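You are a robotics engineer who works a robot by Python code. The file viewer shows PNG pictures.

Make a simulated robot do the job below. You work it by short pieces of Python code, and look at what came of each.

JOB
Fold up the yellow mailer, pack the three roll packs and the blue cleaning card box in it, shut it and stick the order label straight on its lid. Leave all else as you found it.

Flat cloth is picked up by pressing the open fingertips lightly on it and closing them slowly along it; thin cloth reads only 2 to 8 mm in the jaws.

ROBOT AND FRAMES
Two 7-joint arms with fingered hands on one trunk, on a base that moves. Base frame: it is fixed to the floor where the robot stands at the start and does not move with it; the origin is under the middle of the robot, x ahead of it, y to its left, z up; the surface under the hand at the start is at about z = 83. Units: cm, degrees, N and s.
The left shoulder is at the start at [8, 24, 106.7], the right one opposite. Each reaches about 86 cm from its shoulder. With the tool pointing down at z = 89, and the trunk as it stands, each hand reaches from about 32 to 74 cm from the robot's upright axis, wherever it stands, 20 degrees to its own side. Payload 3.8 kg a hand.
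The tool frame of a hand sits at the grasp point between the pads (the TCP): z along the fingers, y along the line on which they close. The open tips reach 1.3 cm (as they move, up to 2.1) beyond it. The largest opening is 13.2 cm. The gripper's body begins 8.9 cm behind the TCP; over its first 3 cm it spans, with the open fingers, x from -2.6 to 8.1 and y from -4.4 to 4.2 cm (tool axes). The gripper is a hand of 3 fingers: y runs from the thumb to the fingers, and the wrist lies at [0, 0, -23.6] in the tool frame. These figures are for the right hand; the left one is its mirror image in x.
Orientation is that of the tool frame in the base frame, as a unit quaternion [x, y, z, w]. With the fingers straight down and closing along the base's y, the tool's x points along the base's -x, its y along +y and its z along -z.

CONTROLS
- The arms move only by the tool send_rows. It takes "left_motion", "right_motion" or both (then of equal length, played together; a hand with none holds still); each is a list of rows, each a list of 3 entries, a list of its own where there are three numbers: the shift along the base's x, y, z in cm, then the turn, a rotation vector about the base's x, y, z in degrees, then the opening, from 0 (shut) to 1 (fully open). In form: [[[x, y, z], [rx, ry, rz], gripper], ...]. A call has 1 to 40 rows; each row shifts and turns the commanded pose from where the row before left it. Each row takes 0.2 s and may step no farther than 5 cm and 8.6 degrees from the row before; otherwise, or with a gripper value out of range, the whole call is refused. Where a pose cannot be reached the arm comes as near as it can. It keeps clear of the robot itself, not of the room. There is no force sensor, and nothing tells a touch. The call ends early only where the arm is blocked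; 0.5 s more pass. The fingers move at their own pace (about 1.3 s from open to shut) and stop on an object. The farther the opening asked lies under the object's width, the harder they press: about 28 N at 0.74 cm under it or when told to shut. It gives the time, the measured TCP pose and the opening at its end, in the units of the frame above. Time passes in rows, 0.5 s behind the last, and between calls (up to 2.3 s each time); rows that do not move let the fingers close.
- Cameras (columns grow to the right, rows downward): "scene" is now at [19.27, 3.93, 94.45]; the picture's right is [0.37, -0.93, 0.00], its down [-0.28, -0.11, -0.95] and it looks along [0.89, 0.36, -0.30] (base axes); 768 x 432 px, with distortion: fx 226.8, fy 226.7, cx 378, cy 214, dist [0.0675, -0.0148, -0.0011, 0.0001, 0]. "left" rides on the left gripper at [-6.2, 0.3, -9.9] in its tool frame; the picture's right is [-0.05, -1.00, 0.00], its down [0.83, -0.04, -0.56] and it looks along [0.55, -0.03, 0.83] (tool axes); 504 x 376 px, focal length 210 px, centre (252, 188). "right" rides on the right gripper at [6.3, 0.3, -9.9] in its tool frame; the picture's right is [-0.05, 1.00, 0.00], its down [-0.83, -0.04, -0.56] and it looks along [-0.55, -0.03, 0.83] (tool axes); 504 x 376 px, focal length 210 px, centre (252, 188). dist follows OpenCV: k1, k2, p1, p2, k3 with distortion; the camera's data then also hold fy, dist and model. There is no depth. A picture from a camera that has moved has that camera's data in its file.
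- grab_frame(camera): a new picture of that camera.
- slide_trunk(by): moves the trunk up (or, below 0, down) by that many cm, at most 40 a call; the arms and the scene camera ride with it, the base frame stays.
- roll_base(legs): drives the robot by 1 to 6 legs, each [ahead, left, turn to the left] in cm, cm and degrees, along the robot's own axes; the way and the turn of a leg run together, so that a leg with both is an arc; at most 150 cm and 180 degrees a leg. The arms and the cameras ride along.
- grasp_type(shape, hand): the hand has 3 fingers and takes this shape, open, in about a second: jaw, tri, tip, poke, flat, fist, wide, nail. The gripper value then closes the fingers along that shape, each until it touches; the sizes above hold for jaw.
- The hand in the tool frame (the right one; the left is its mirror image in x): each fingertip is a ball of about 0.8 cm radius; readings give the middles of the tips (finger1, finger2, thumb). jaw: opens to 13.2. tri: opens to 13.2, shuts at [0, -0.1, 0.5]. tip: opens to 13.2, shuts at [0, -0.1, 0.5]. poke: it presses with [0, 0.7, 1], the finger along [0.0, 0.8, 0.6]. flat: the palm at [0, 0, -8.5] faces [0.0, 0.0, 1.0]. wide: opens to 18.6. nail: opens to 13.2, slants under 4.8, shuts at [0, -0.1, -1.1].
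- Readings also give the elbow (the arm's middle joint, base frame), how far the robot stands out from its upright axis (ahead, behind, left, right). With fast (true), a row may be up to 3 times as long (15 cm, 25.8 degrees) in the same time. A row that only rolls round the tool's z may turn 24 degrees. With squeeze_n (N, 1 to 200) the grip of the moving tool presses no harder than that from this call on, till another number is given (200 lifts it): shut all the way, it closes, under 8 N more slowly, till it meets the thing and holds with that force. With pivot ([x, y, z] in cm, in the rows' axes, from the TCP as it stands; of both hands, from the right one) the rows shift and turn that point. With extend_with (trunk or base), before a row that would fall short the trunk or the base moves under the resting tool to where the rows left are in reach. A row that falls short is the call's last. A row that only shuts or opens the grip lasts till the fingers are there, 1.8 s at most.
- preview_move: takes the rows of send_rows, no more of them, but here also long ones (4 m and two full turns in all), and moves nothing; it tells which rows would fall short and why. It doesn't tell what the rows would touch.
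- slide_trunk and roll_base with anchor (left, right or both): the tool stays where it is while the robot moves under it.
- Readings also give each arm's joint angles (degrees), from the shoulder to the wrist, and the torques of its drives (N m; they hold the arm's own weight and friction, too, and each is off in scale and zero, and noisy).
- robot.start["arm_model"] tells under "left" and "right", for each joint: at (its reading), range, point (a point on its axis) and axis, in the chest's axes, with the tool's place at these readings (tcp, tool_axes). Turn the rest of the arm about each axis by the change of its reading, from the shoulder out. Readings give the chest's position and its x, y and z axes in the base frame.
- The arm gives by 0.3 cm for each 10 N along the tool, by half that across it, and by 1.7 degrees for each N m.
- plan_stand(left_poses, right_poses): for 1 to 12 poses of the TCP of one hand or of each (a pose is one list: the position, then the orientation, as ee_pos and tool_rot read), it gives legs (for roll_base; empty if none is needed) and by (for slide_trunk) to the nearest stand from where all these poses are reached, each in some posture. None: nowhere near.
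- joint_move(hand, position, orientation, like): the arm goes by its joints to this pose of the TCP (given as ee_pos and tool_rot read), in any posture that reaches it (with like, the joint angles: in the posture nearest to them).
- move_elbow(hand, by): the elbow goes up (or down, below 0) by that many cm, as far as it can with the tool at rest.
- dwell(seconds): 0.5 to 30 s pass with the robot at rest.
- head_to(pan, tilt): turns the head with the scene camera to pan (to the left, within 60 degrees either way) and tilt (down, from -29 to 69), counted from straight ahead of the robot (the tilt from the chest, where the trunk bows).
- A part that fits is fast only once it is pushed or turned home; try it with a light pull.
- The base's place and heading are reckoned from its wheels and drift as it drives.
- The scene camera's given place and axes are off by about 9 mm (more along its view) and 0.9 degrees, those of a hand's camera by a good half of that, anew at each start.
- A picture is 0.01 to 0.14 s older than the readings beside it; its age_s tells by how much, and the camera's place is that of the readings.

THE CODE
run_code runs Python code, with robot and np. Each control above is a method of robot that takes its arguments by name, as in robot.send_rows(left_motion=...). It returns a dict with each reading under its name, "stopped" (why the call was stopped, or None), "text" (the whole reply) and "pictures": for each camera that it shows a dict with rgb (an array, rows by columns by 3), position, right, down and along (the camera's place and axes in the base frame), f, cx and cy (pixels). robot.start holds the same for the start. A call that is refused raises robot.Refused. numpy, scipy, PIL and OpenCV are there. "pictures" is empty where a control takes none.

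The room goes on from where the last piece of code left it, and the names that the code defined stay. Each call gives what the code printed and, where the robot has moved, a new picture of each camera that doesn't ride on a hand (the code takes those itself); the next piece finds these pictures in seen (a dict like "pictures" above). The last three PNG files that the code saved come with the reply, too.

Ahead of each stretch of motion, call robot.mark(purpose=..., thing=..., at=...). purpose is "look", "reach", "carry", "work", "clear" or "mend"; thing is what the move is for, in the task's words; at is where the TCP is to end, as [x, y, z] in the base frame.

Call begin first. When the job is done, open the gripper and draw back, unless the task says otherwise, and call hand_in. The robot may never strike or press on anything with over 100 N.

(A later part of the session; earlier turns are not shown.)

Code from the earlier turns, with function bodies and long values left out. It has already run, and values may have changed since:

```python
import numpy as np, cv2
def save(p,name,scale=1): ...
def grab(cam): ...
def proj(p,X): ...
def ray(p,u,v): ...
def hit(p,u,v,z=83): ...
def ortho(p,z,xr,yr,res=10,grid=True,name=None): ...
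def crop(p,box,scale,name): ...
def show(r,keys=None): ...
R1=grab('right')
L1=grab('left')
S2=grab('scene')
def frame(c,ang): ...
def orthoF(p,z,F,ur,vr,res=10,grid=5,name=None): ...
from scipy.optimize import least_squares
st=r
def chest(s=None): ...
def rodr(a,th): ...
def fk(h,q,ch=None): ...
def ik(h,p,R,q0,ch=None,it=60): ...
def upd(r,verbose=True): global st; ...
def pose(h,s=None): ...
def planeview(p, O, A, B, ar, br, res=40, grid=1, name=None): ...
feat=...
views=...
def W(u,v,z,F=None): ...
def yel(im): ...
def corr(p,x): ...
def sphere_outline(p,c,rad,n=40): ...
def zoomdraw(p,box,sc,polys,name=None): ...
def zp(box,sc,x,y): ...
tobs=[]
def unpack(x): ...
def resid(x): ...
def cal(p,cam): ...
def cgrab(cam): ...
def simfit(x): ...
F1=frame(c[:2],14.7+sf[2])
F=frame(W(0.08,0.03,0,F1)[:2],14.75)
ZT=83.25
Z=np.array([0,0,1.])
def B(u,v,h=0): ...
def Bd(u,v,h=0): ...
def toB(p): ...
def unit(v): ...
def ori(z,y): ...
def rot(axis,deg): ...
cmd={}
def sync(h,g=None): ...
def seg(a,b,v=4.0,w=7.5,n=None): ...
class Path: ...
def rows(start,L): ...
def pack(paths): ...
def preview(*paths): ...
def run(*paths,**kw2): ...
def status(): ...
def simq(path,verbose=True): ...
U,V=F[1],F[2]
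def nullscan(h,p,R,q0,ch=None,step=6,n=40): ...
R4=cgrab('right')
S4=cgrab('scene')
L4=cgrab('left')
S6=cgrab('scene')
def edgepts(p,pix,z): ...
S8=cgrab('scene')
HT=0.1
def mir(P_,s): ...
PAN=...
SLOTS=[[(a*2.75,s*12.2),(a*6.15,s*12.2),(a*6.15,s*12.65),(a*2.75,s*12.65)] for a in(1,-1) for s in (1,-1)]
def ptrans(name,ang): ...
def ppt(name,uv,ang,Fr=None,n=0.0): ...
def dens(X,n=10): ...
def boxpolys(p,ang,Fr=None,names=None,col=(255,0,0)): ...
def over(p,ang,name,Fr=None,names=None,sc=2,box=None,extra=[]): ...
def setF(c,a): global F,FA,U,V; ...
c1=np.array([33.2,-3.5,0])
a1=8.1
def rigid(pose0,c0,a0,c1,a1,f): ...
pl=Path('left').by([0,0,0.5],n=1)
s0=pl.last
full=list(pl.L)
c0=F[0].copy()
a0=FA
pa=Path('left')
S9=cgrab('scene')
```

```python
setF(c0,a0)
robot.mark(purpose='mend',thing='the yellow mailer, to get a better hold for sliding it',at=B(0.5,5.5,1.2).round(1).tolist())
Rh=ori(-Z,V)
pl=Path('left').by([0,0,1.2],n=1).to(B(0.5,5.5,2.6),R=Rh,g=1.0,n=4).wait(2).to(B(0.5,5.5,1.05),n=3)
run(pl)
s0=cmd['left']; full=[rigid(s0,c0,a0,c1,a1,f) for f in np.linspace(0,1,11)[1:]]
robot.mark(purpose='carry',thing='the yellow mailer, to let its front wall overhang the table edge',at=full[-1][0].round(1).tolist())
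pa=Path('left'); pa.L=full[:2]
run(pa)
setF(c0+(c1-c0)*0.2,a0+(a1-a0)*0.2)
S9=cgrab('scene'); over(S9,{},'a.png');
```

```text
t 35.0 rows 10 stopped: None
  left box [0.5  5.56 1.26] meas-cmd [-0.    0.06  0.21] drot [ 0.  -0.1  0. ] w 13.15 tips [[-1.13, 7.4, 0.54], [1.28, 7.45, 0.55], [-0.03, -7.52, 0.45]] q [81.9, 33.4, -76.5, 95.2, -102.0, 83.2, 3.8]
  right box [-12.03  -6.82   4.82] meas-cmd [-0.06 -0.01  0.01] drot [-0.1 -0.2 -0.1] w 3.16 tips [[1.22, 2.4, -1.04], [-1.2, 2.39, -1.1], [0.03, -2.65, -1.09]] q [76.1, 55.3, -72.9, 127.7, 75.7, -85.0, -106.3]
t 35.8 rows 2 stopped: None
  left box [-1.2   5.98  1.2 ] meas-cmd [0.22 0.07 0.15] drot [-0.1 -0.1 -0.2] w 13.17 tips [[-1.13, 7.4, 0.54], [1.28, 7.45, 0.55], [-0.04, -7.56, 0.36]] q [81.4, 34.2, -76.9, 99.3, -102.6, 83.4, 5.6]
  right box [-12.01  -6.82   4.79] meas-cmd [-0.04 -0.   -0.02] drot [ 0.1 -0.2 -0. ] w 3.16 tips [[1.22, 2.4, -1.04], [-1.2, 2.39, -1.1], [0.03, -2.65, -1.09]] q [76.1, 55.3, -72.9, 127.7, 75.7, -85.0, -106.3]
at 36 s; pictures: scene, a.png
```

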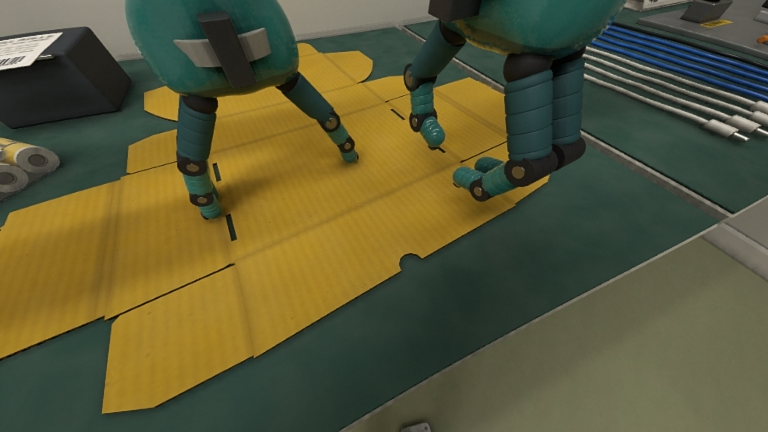

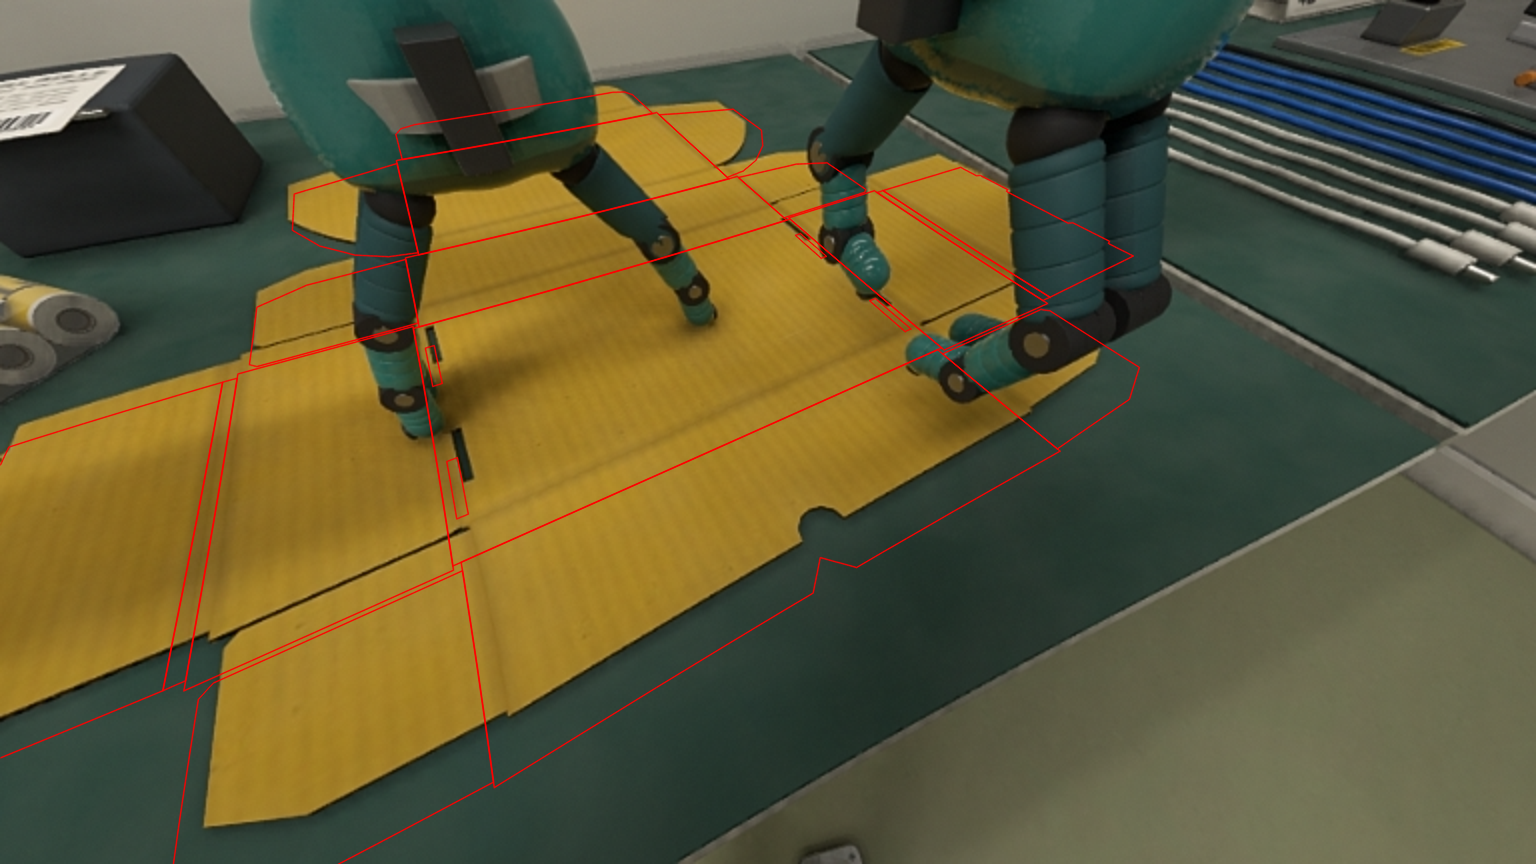

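```python
print(st['left_joint torques'])
setF(c0,a0)
L5=cgrab('left'); R8=cgrab('right')
# add the closer views taken while the blank lay untouched (R4, L4, S4) to the fit
feat.update({'n1':(-16.2,12.9),'n3':(-16.2,-12.9)})
newv={'R4':('right',R4['raw']),'L4':('left',L4['raw']),'S4':('scene',S4['raw'])}
views.update(newv); vns=list(views)
ref=cal(R1,'right'); ref2=cal(S2,'scene'); Zc=83.45
obs2=[]
featF1={k:(v[0]*0.982,v[1]*0.982) for k,v in feat.items()}
for fn,(u,v) in featF1.items():
    hs=2.2; m=0.8
    T=None
    for rf in (ref2,ref):
        T_=orthoF(rf,Zc,F1,(u-hs,u+hs),(v-hs,v+hs),20,grid=0)
        if not (T_.sum(-1)==0).any(): T=T_; break
    if T is None: continue
    T=cv2.GaussianBlur(yel(T),(0,0),2)
    for vn,(cam,p) in views.items():
        q=cal(p,cam); m=1.5 if vn in('L0','L1','L3') else 0.8
        I=orthoF(q,Zc,F1,(u-hs-m,u+hs+m),(v-hs-m,v+hs+m),20,grid=0)
        if (I.sum(-1)==0).mean()>0.1: continue
        c=cv2.matchTemplate(cv2.GaussianBlur(yel(I),(0,0),2),T,cv2.TM_CCOEFF_NORMED)
        _,mx,_,loc=cv2.minMaxLoc(c)
        if mx<0.82 or min(loc)==0 or loc[0]==c.shape[1]-1 or loc[1]==c.shape[0]-1: continue
        uu=u+m-loc[1]/20; vv=v+m-loc[0]/20
        obs2.append((fn,vn,proj(q,W(uu,vv,Zc,F1))[0],mx,(round(uu-u,2),round(vv-v,2))))
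print({vn:sum(o[1]==vn for o in obs2) for vn in views})
fns=sorted({o[0] for o in obs2})
def resid2(x):
    C,z,fs,D,pts=unpack(x); out=[]; cp={}
    for i,(vn,(cam,p)) in enumerate(views.items()):
        q=corr(p,C[cam]+D[i]); s=1+fs[['scene','right','left'].index(cam)]/100
        q['f']=p['f']*s
        if 'fy' in p: q['fy']=p['fy']*s
        cp[vn]=q
    for fn,vn,px,_,_ in obs2:
        a=pts[fns.index(fn)]; out+=list((proj(cp[vn],W(a[0],a[1],z,F1))[0]-px)/0.5)
    for vn,X,px,sg in tobs: out+=list((proj(cp[vn],X)[0]-px)/sg)
    out+=list(C['scene'][:3]/0.6)+list(C['scene'][3:]/0.55)+list(C['right'][:3]/0.35)+list(C['right'][3:]/0.35)+list(C['left'][:3]/0.35)+list(C['left'][3:]/0.35)+[(z-83.2)/0.03]
    out+=list(fs/0.5)+list((D[:,:3]/0.06).ravel())+list((D[:,3:]/0.15).ravel())
    return np.array(out)
x0=np.r_[np.zeros(18),83.2,np.zeros(3+6*len(vns)),np.array([featF1[f] for f in fns]).ravel()]
sol2=least_squares(resid2,x0,loss='soft_l1')
C2,z2,fs2,D2,pts2=unpack(sol2.x)
print({k:v.round(2) for k,v in C2.items()},z2,fs2,np.sqrt(np.mean(sol2.fun**2))); print(D2.round(2))
A=np.array([featF1[f] for f in fns]); pts=pts2; print(least_squares(simfit,[0,0,0,1]).x)
n=2*len(obs2); print(sol2.fun[n:n+2*len(tobs)].round(1))
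```

```text
[12.56, 2.79, 5.82, 0.78, 0.57, 0.03, 0.25]
{'S0': 16, 'S1': 13, 'S2': 23, 'S3': 13, 'R0': 16, 'R1': 22, 'R3': 14, 'L0': 3, 'L1': 5, 'L3': 5, 'R4': 4, 'L4': 8, 'S4': 17}
{'scene': array([-0.16, -0.96,  1.17, -0.34, -0.21,  0.5 ]), 'right': array([ 0.07,  0.33,  0.76, -0.25, -0.31,  0.04]), 'left': array([ 0.22, -0.12, -0.08, -0.03, -0.63, -0.76])} 83.2828506015848 [ 0.09462545  0.51051731 -0.08170425] 0.5784227537893694
[[-0.02 -0.02 -0.01 -0.06 -0.04  0.08]
 [-0.    0.01  0.06 -0.04 -0.06  0.01]
 [ 0.01  0.02 -0.03  0.03  0.06 -0.03]
 [-0.02 -0.05 -0.   -0.   -0.03 -0.  ]
 [-0.    0.05  0.01 -0.15 -0.09 -0.05]
 [-0.02 -0.    0.   -0.01 -0.05  0.02]
 [-0.01  0.02 -0.02  0.05 -0.01  0.11]
 [ 0.    0.01 -0.02 -0.02  0.06  0.09]
 [-0.02  0.    0.01 -0.04 -0.13 -0.03]
 [ 0.04 -0.01  0.03  0.02 -0.03 -0.03]
 [ 0.04 -0.08  0.02  0.03  0.1  -0.06]
 [-0.01 -0.   -0.02  0.03  0.02 -0.08]
 [ 0.03  0.02 -0.    0.05  0.05 -0.02]]
[ 0.04530111 -0.14846804 -0.00778983  1.0050662 ]
[ 0.2  0.5 -0.1 -0.6 -5.1  0.3 -2.1 -1.1 -0.8 -0.9  2.8 -0.1  0.  -0.8
  1.4 -0.2  0.2  2.4  0.2 -0.   0.8  1.   0.9  0.2]
at 36 s; pictures: none, as the robot has not moved
```

```python
CAL=dict(C=C2,fs=dict(zip(['scene','right','left'],fs2)))
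ZT=83.0; HT=0.22
for k,(par,hg,pl_) in list(PAN.items()):
    PAN[k]=(par,None if hg is None else (tuple(1.004*np.array(hg[0])),hg[1]),[(u*1.004,v*1.004) for u,v in pl_])
SLOTS=[[(u*1.004,v*1.004) for u,v in s] for s in SLOTS]
setF(B(0.0,-0.13)[:2],15.4); c0=F[0].copy(); a0=FA
S9=cgrab('scene'); over(S9,{},'a.png')
RL=rot(U,-3)@ori(-Z,V); FTL=np.array([1.2,7.42,0.55])   # left: the finger nearer the robot
print((RL@FTL)@U)
RRp=rot(V,6)@ori(-Z,-U); THN=np.array([0,-2.7,-1.2])
pl=Path('left').by([0,0,1.5],n=1).curve([B(6,14,4.5),B(9.3,24,4)-RL@FTL,B(9.3,24,0.72)-RL@FTL],R=RL,n=11)
pr=Path('right').curve([B(0,-18,6),B(9.5,-24.5,5)-RRp@THN,B(9.5,-24.5,0.8)-RRp@THN],R=RRp,n=12)
preview(pl,pr)
```

```text
-1.2
12 rows: every row is in reach
left fingertips at the last pose, as now bent (base frame): [[48.6, 23.3, 83.8], [46.3, 22.7, 83.8], [51.5, 8.5, 84.7]]
right fingertips at the last pose, as now bent (base frame): [[54.9, -26.6, 84.1], [54.3, -24.3, 84.1], [59.4, -24.1, 83.6]]
at 36 s; pictures: scene, a.png
```

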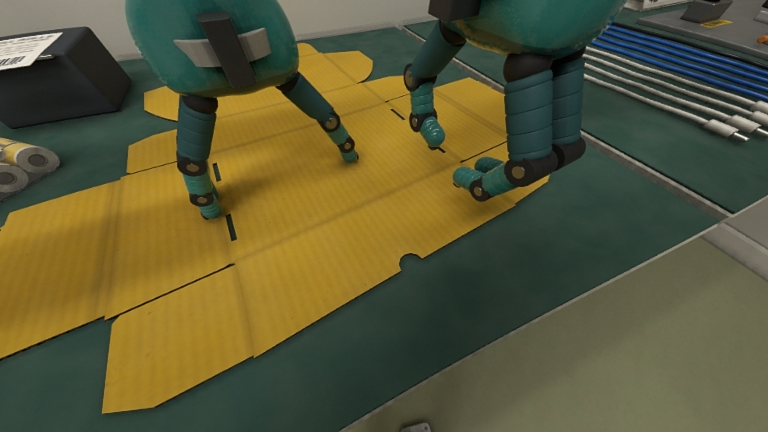

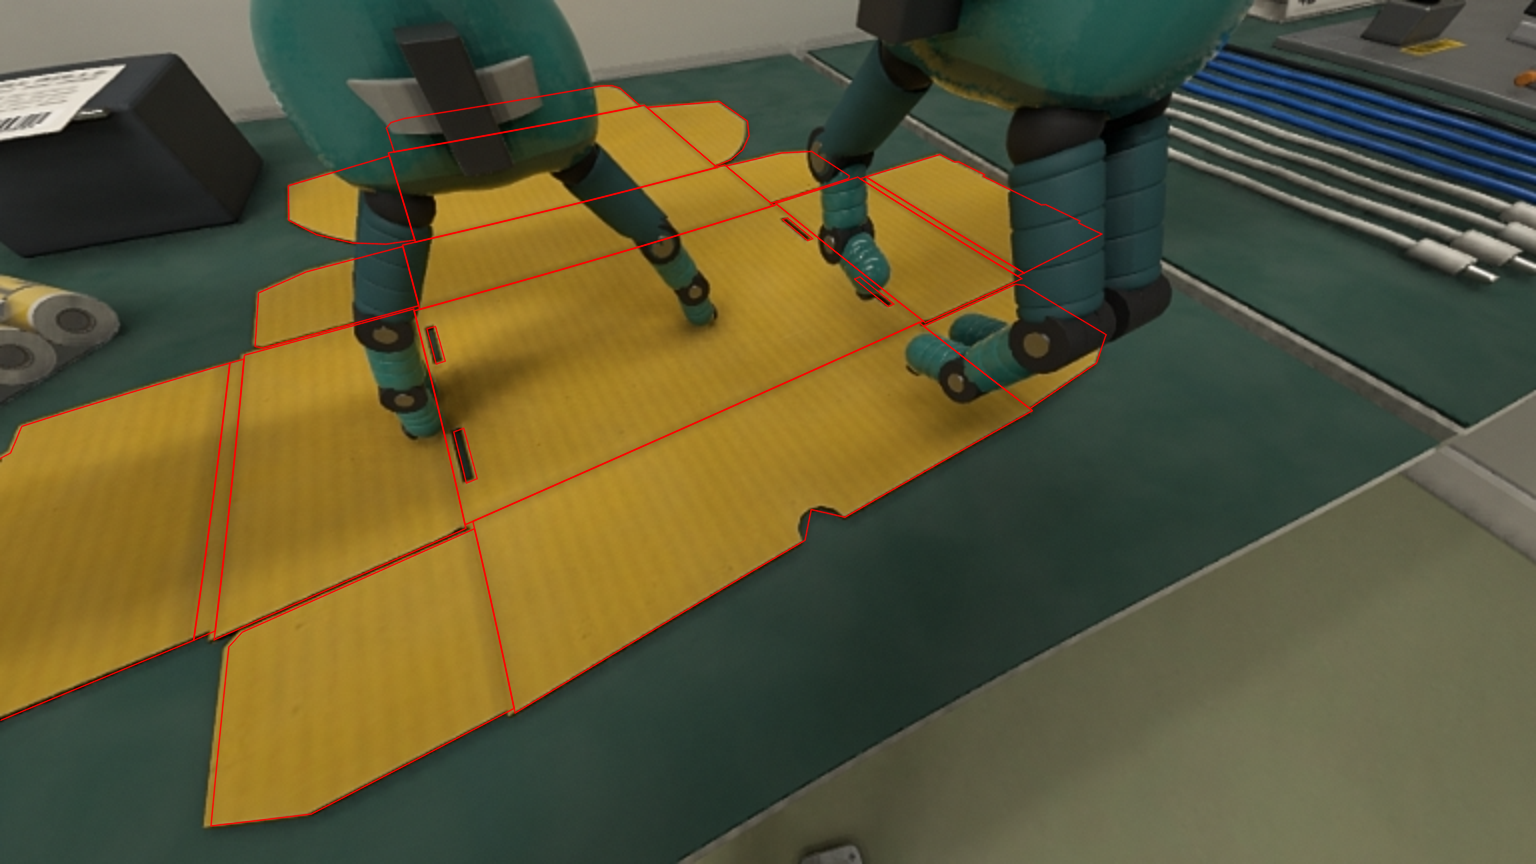

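```python
THN=np.array([0,-2.68,-1.12])
pl=Path('left').by([0,0,1.5],n=1).curve([B(6,14,4.5),B(9.3,24,4)-RL@FTL,B(9.3,24,0.72)-RL@FTL],R=RL,n=11).wait(1)
pr=Path('right').curve([B(0,-18,6),B(9.5,-24.5,5)-RRp@THN,B(9.5,-24.5,0.85)-RRp@THN],R=RRp,n=12).wait(1)
robot.mark(purpose='reach',thing='the rear edges of the yellow mailer',at=pl.last[0].round(1).tolist())
run(pl,pr)
pl=Path('left').to(B(8.55,24,0.72),tip=FTL,n=1); pr=Path('right').to(B(8.7,-24.5,0.85),tip=THN,n=1)
fl=[rigid(pl.last,c0,a0,c1,a1,f) for f in np.linspace(0,1,11)[1:]]; fr=[rigid(pr.last,c0,a0,c1,a1,f) for f in np.linspace(0,1,11)[1:]]
pl.L+=fl[:3]; pr.L+=fr[:3]
robot.mark(purpose='carry',thing='the yellow mailer, to let its front wall overhang the table edge',at=fl[-1][0].round(1).tolist())
run(pl,pr)
setF(c0+(c1-c0)*0.3,a0+(a1-a0)*0.3)
S9=cgrab('scene'); over(S9,{},'a.png');
```

```text
t 38.9 rows 13 stopped: None
  left box [10.44 16.71  1.61] meas-cmd [-0.06  0.09 -0.05] drot [-0.1  0.4 -0.1] w 13.12 tips [[-1.13, 7.4, 0.54], [1.28, 7.45, 0.55], [-0.05, -7.5, 0.34]] q [76.7, 50.0, -72.7, 90.5, -97.6, 78.1, -18.6]
  right box [  6.69 -24.4   -0.15] meas-cmd [-0.03  0.1  -0.17] drot [ 0.1 -0.3 -0.1] w 3.19 tips [[1.22, 2.4, -1.04], [-1.2, 2.39, -1.1], [0.01, -2.52, -1.22]] q [78.2, 42.5, -71.6, 56.8, 85.9, -84.3, -165.7]
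t 40.2 rows 4 stopped: None
  left box [ 7.18 16.97  1.8 ] meas-cmd [-0.1   0.05  0.14] drot [ 0.2  0.  -0.2] w 13.15 tips [[-1.13, 7.4, 0.54], [1.28, 7.45, 0.55], [-0.05, -7.5, 0.34]] q [75.7, 52.2, -73.2, 98.7, -99.2, 78.1, -14.8]
  right box [ 1.88e+00 -2.40e+01  1.00e-02] meas-cmd [-0.    0.03 -0.01] drot [ 0.1 -0.6  0.2] w 3.3 tips [[1.22, 2.4, -1.04], [-1.2, 2.39, -1.1], [0.0, -2.65, -1.14]] q [74.9, 51.8, -72.3, 75.3, 86.1, -82.8, -154.9]
at 40 s; pictures: scene, a.png
```

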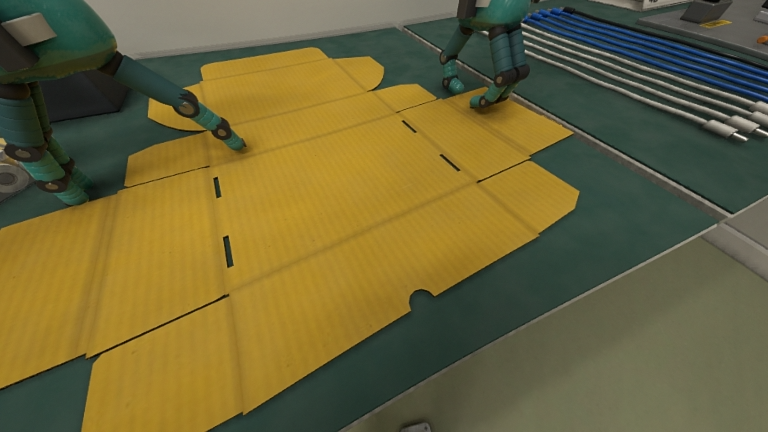

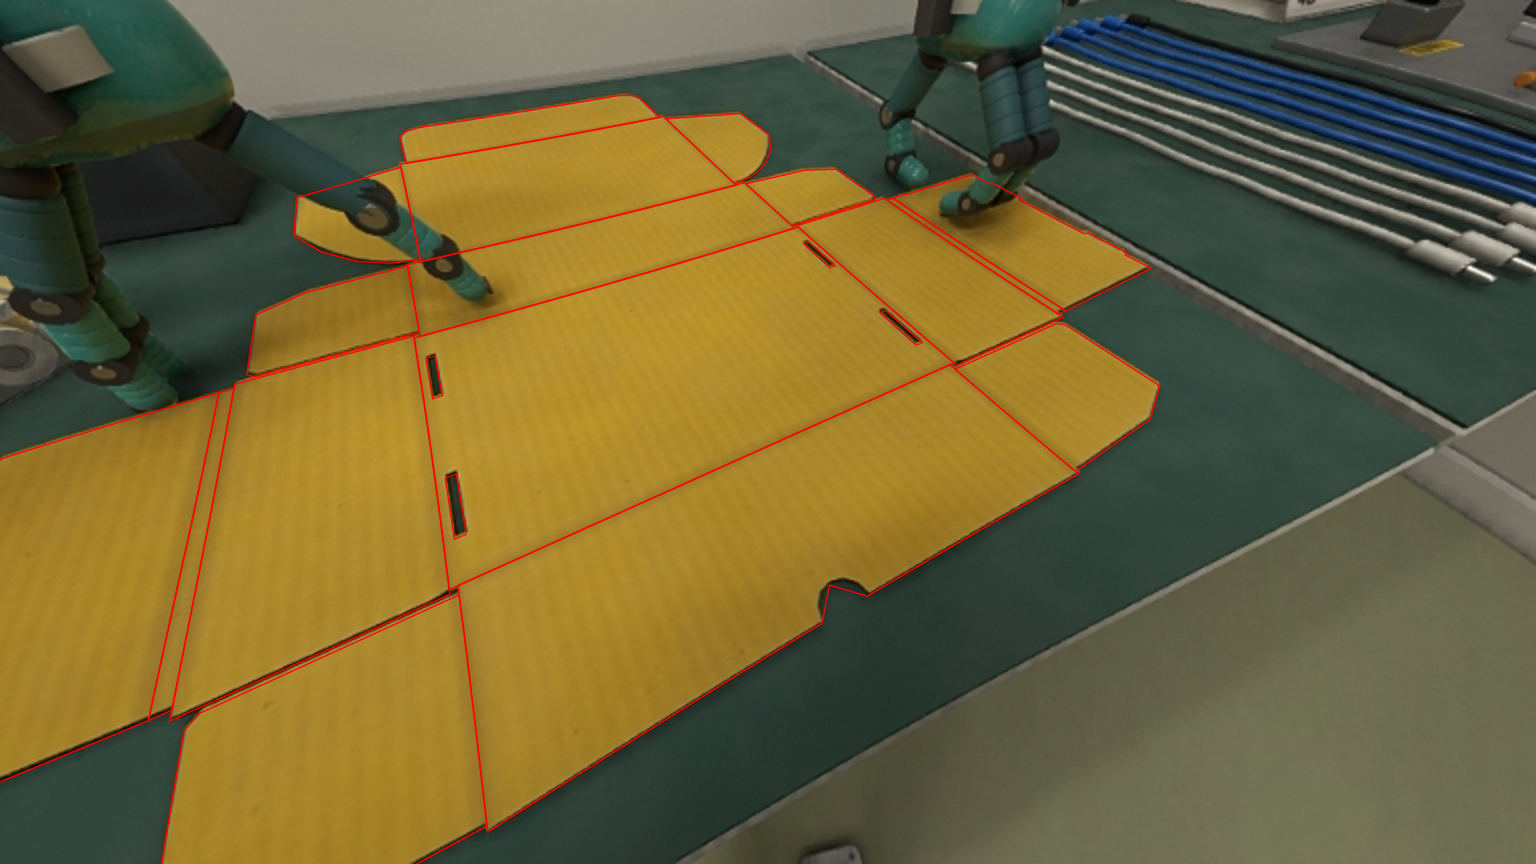

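```python
u1=frame(c1,a1)[1]
pl=Path('left'); pr=Path('right'); pl.L=list(fl[3:]); pr.L=list(fr[3:])
pl.by(-0.7*u1,n=1).wait(1); pr.by(-0.7*u1,n=1).wait(1)
for p in (pl,pr): p.by(0.4*u1+[0,0,0.8],n=1).by([0,0,7],n=2)
robot.mark(purpose='carry',thing='the yellow mailer, to let its front wall overhang the table edge',at=pl.L[-5][0].round(1).tolist())
run(pl,pr)
setF(c1-0.7*u1,a1)
S9=cgrab('scene'); over(S9,{},'a.png'); print(F[0], F[0]-44*U)
```

```text
t 43.1 rows 12 stopped: None
  left box [ 3.6  17.16  9.43] meas-cmd [-0.02  0.14 -0.03] drot [ 0.1 -0.   0.2] w 13.15 tips [[-1.13, 7.4, 0.54], [1.28, 7.45, 0.55], [-0.05, -7.5, 0.34]] q [81.1, 59.0, -69.5, 115.9, -92.8, 84.1, -7.9]
  right box [ -3.92 -23.63   7.64] meas-cmd [-0.06 -0.03 -0.18] drot [ 0.2 -0.1  0.2] w 3.24 tips [[1.22, 2.4, -1.04], [-1.2, 2.39, -1.1], [0.0, -2.65, -1.14]] q [74.5, 70.2, -68.0, 106.3, 91.7, -86.9, -136.3]
[32.50698344 -3.59863086  0.        ] [-11.0540575   -9.79828507   0.        ]
at 43 s; pictures: scene, a.png
```

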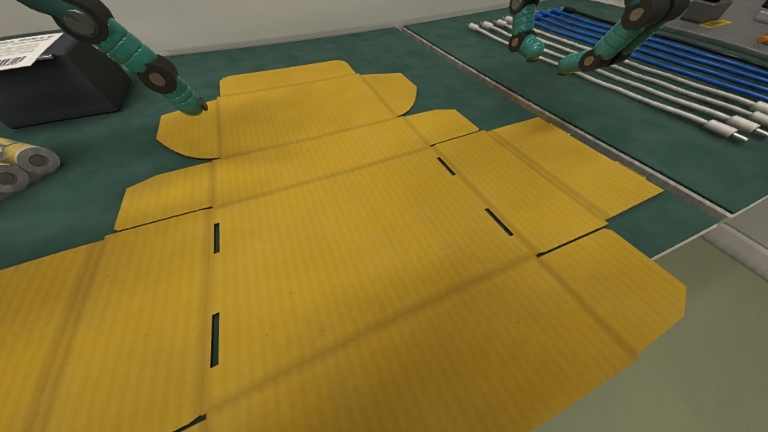

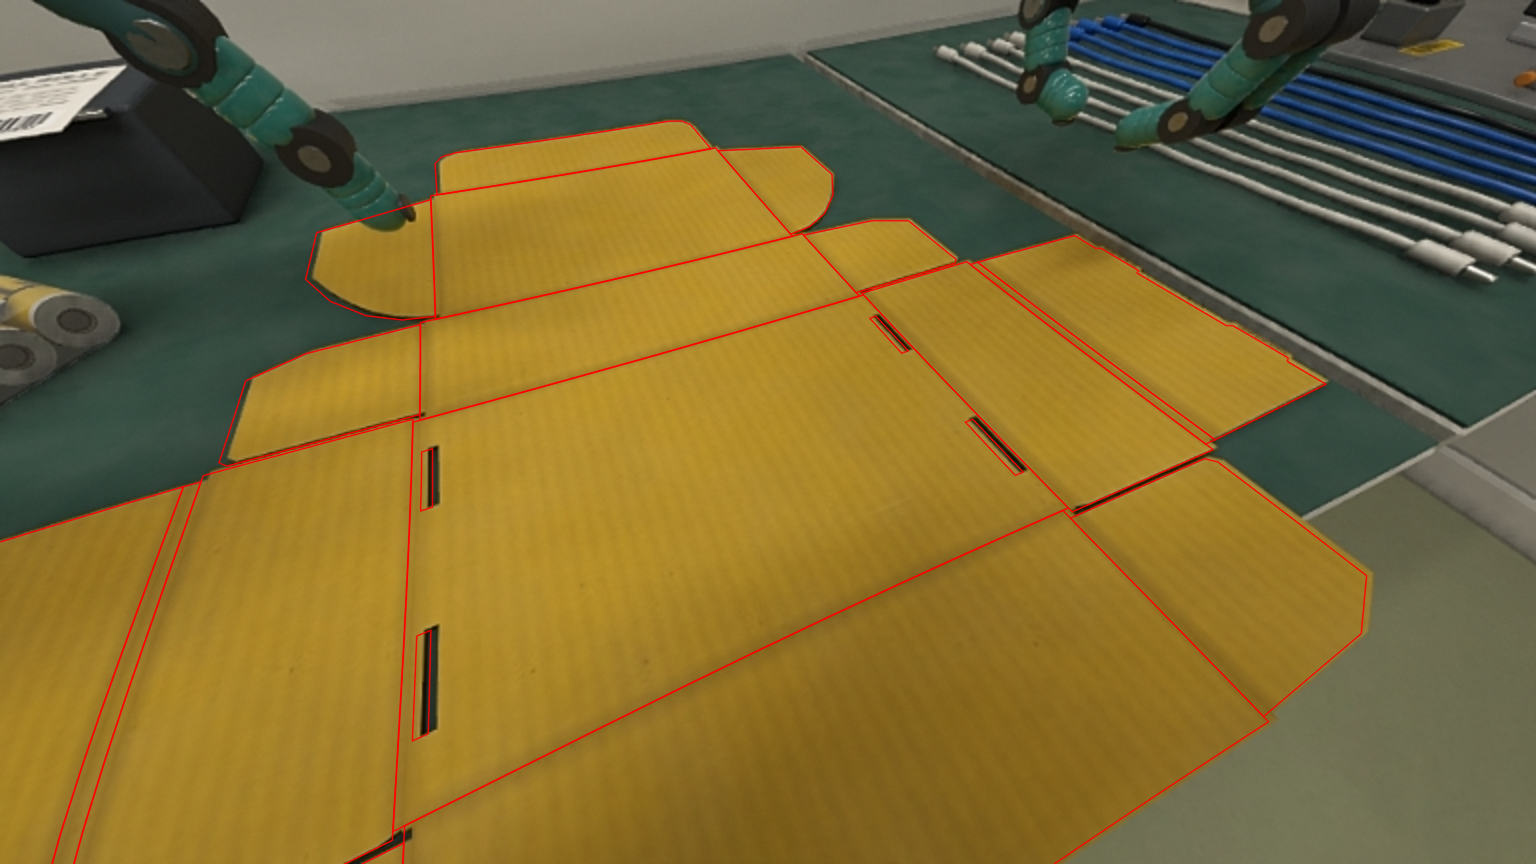

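```python
def leg_to(x0,y0,h0,x1,y1,h1):
    th=np.radians(h1-h0); m=np.radians((h0+h1)/2); d=np.array([x1-x0,y1-y0]); k=np.sinc(th/2/np.pi)
    return [round(float((d[0]*np.cos(m)+d[1]*np.sin(m))/k),2),round(float((-d[0]*np.sin(m)+d[1]*np.cos(m))/k),2),round(float(h1-h0),2)]
x,y,hd=st['robot x, y, heading']
legs=[leg_to(x,y,hd,-9,-2.5,3),leg_to(-9,-2.5,3,-11.1,-10,8.1)]; print(legs)
robot.mark(purpose='reach',thing='the front wall of the yellow mailer',at=B(-14.5,-8,-2).round(1).tolist())
upd(robot.roll_base(legs=legs)); print(st['robot x, y, heading'],st['stands out'])
upd(robot.grasp_type(shape='poke',hand='right')); print(st['right_fingertips'])
upd(robot.head_to(pan=0,tilt=38),False)
sync('left'); sync('right',1.0)
S10=cgrab('scene'); R10=cgrab('right'); L10=cgrab('left')
over(S10,{},'a.png'); over(R10,{},'b.png'); over(L10,{},'c.png');
```

```text
[[-9.16, -2.28, 3.1], [-2.82, -7.26, 5.1]]
t 45.2 stopped: None
  left [26.14, 9.73, 92.37] [-0.142, 0.989, -0.025, 0.004] w 13.15 q [81.1, 59.0, -69.5, 115.8, -92.9, 84.1, -8.0]
  right [34.0, -30.98, 90.68] [0.8, -0.598, -0.032, 0.041] w 3.24 q [74.6, 70.2, -68.0, 106.2, 91.8, -86.9, -136.4]
[-12.08, -10.43, 8.4] [50.2, 28.0, 49.6, 55.1]
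t 46.9 stopped: None
  left [26.06, 9.55, 92.41] [-0.142, 0.989, -0.025, 0.004] w 13.15 q [81.1, 59.0, -69.5, 115.8, -92.8, 84.1, -8.0]
  right [34.08, -31.07, 90.74] [0.8, -0.598, -0.032, 0.041] w 0.0 q [74.6, 70.2, -68.0, 106.2, 91.8, -86.9, -136.4]
[[1.21, 1.53, -1.84], [-1.23, 1.43, -1.82], [0.0, 2.74, -1.26]]
at 48 s; pictures: scene, a.png, b.png, c.png
```

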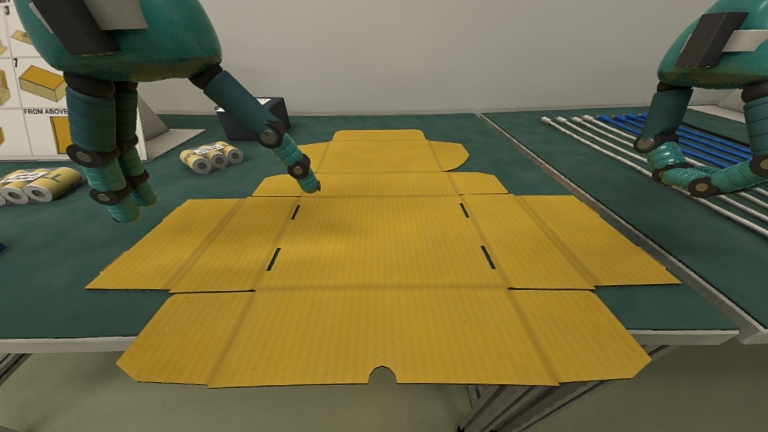

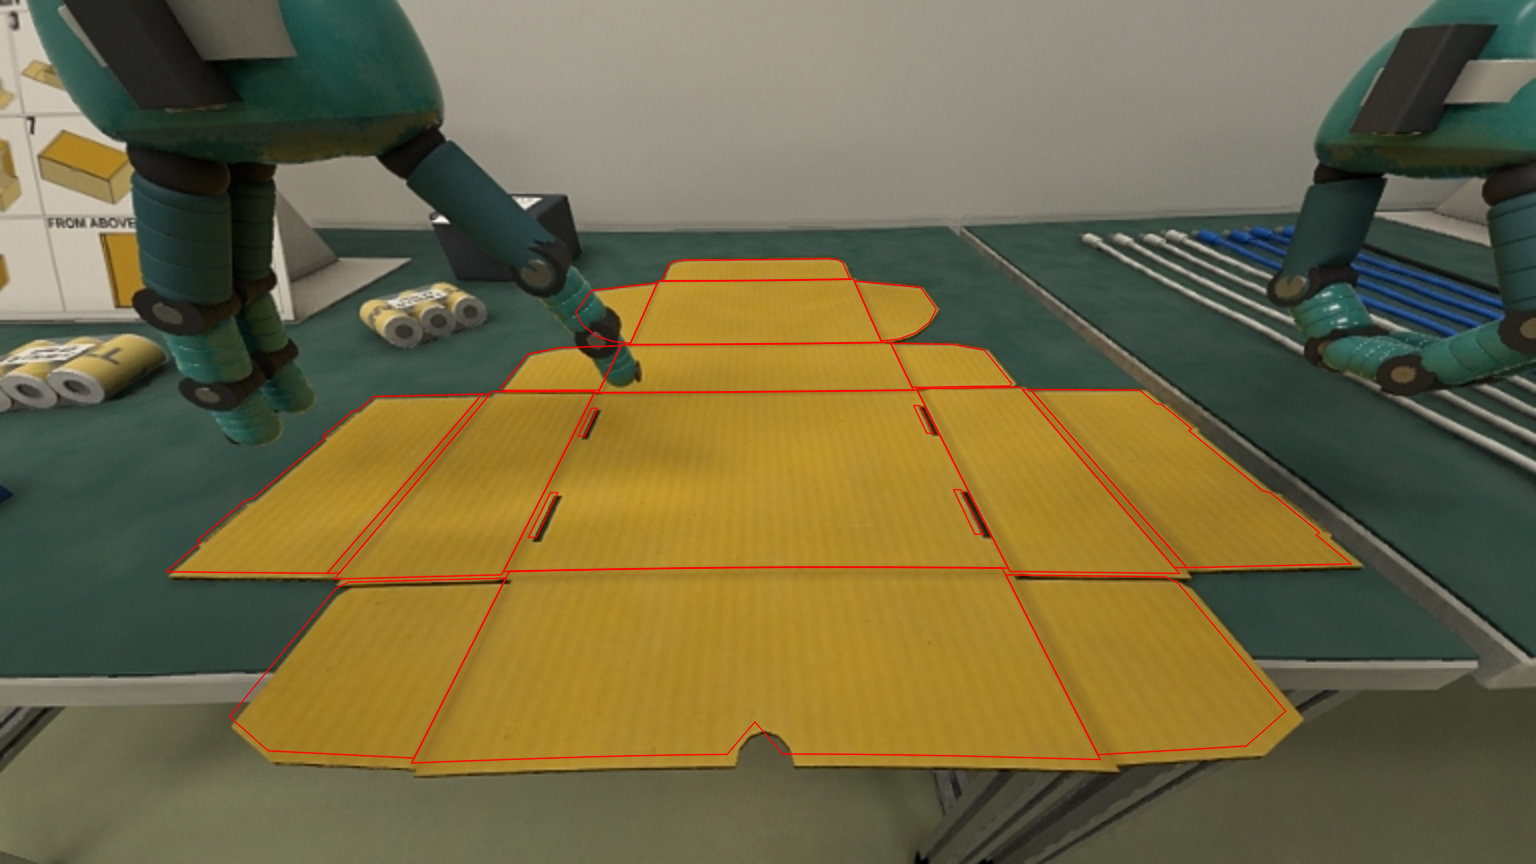

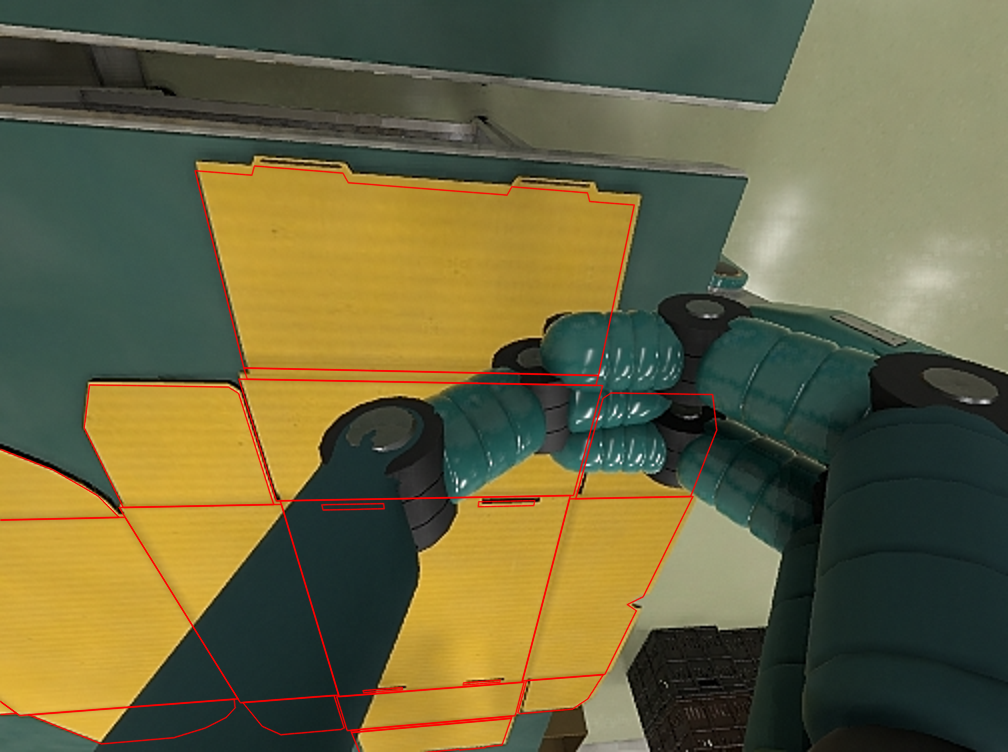

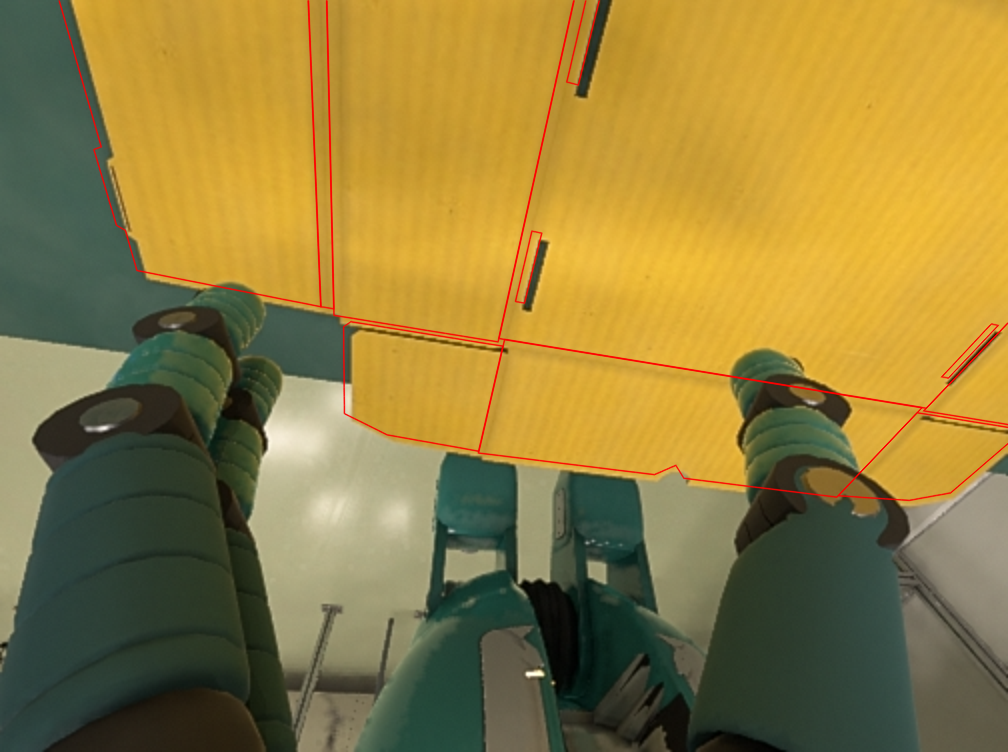

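```python
print(st['text'])
from scipy import ndimage as ndi
def ymask(p):
    im=p['rgb'].astype(np.float32); r_,g_,b_=im[...,0],im[...,1],im[...,2]
    return np.clip(((r_-b_)/(r_+g_+b_+10)-0.05)/0.25,0,1)
def fit_pts(obsl,ang,free=(),Fr=None,fitpose=True,verbose=True):
    # obsl: (picture, panel, (u,v), (px,py))
    Fr=Fr or F; a0=np.degrees(np.arctan2(Fr[1][1],Fr[1][0]))
    def mk(x):
        f=frame(Fr[0][:2]+x[0]*Fr[1][:2]+x[1]*Fr[2][:2],a0+x[2]) if fitpose else Fr; a=dict(ang)
        for k,v in zip(free,x[3:]): a[k]=v
        return f,a
    def rs(x):
        f,a=mk(x); return np.r_[np.concatenate([proj(p,ppt(n,uv,a,f))[0]-np.array(px) for p,n,uv,px in obsl]),x[:3]*0.05]
    s=least_squares(rs,np.r_[0,0,0,[ang.get(k,0) for k in free]],loss='soft_l1'); f,a=mk(s.x)
    if verbose: print('du,dv,da',s.x[:3].round(2),{k:round(a[k],1) for k in free},'res',s.fun[:-3].round(1))
    return f,a0+(s.x[2] if fitpose else 0),a
def h2(x,y): return (x/2-0.25,y/2-0.25)
o=[(S10,'base',(-4.47,12.47),h2(547,518)),(S10,'base',(-4.47,-12.47),h2(975,513)),(S10,'base',(4.47,12.47),h2(591,423)),(S10,'base',(4.47,-12.47),h2(929,420)),
(S10,'front',(-16.47,12.8),h2(416,776)),(S10,'front',(-16.47,-12.8),h2(1118,770)),(S10,'iL',(-7.88,29.87),h2(171,577)),(S10,'iR',(-7.88,-29.87),h2(1361,567)),
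(L10,'base',(-4.47,12.47),h2(535,275)),(R10,'iR',(-7.88,-29.87),h2(641,195)),(R10,'iR',(7.88,-29.87),h2(196,161))]
f,a,_=fit_pts(o,{})
setF(f[0][:2],a); print(F[0],FA)
print([toB(hit(S10,*h2(*px),83)).round(1) for px in [(100,676),(1400,660),(1474,660)]])
```

```text
t: 48.0
left_ee_pos: [26.06, 9.55, 92.4]
left_tool_rot: [-0.142, 0.989, -0.025, 0.004]
left_grip_width: 13.15
left_shape: jaw
left_fingertips: [[-1.13, 7.4, 0.54], [1.28, 7.45, 0.55], [-0.05, -7.5, 0.34]]
left_joint angles: [81.1, 59.0, -69.5, 115.8, -92.9, 84.1, -8.0]
left_joint torques: [13.1, 5.03, 7.41, -0.26, -0.04, -0.07, 0.22]
left_elbow: [10.7, 36.9, 117.86]
right_ee_pos: [34.07, -31.07, 90.73]
right_tool_rot: [0.8, -0.598, -0.032, 0.041]
right_grip_width: 0.0
right_shape: poke
right_fingertips: [[1.18, 1.62, -2.08], [-1.16, 1.76, -2.0], [0.03, 2.79, -1.76]]
right_joint angles: [74.6, 70.2, -68.0, 106.2, 91.8, -86.9, -136.4]
right_joint torques: [12.56, 7.17, 6.69, 1.2, 0.01, -0.18, 0.08]
right_elbow: [18.91, -54.6, 117.98]
trunk travel left (down, up): [-47.5, 0.6]
robot x, y, heading: [-12.09, -10.47, 8.4]
stands out: [50.1, 28.0, 49.5, 55.2]
chest position: [-12.66, -10.47, 117.87]
chest axes: [[0.9781, 0.1408, -0.1531], [-0.1425, 0.9898, 0.0], [0.1515, 0.0218, 0.9882]]
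head pan, tilt: [0.0, 38.1]
du,dv,da [-0.29 -0.36  0.21] {} res [ 0.4 -0.1  0.1  0.3  0.2  0.5 -0.4  0.2  0.5 -1.3 -1.  -1.1 -2.6  0.5
  0.9 -0.2 -0.7  0.9 -0.1 -0.3  0.8 -0.5]
[32.27068843 -3.99124072  0.        ] 8.305837003774215
[array([-12.5,  28.3,   0. ]), array([-12.4, -27.1,   0. ]), array([-12.4, -30.2,   0. ])]
at 48 s; pictures: none, as the robot has not moved
```

```python
robot.mark(purpose='mend',thing='the right hand, whose fingers crossed',at=st['right_ee_pos'])
upd(robot.grasp_type(shape='jaw',hand='right')); print(st['right_fingertips'])
sync('right',1.0)
S11=cgrab('scene')
p_,R_=pose('left')
planeview(S11,p_,-R_[:,1],R_[:,2],(-11,11),(-16,3),45,name='a.png')
pl_,Rl_=pose('left',st)
# the half-shut left hand, from the earlier picture
p6=np.array([43.49,-2.82,0])+2.43*frame((0,0),14.75)[1]+6.5*frame((0,0),14.75)[2]+Z*(83.25+1.55); R6_=ori(-Z,frame((0,0),14.75)[2])
planeview(S6,p6+1.2*R6_[:,0],-R6_[:,1],R6_[:,2],(-11,11),(-16,3),45,name='b.png');
```

```text
t 48.9 stopped: None
  left [26.06, 9.55, 92.41] [-0.142, 0.989, -0.025, 0.004] w 13.15 q [81.1, 59.0, -69.5, 115.8, -92.9, 84.1, -8.0]
  right [34.07, -31.07, 90.73] [0.8, -0.598, -0.032, 0.041] w 13.08 q [74.6, 70.2, -68.0, 106.2, 91.8, -86.9, -136.4]
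[[1.23, 7.18, 0.57], [-1.21, 6.94, 0.62], [0.01, -7.07, 0.59]]
at 49 s; pictures: scene, a.png, b.png
```

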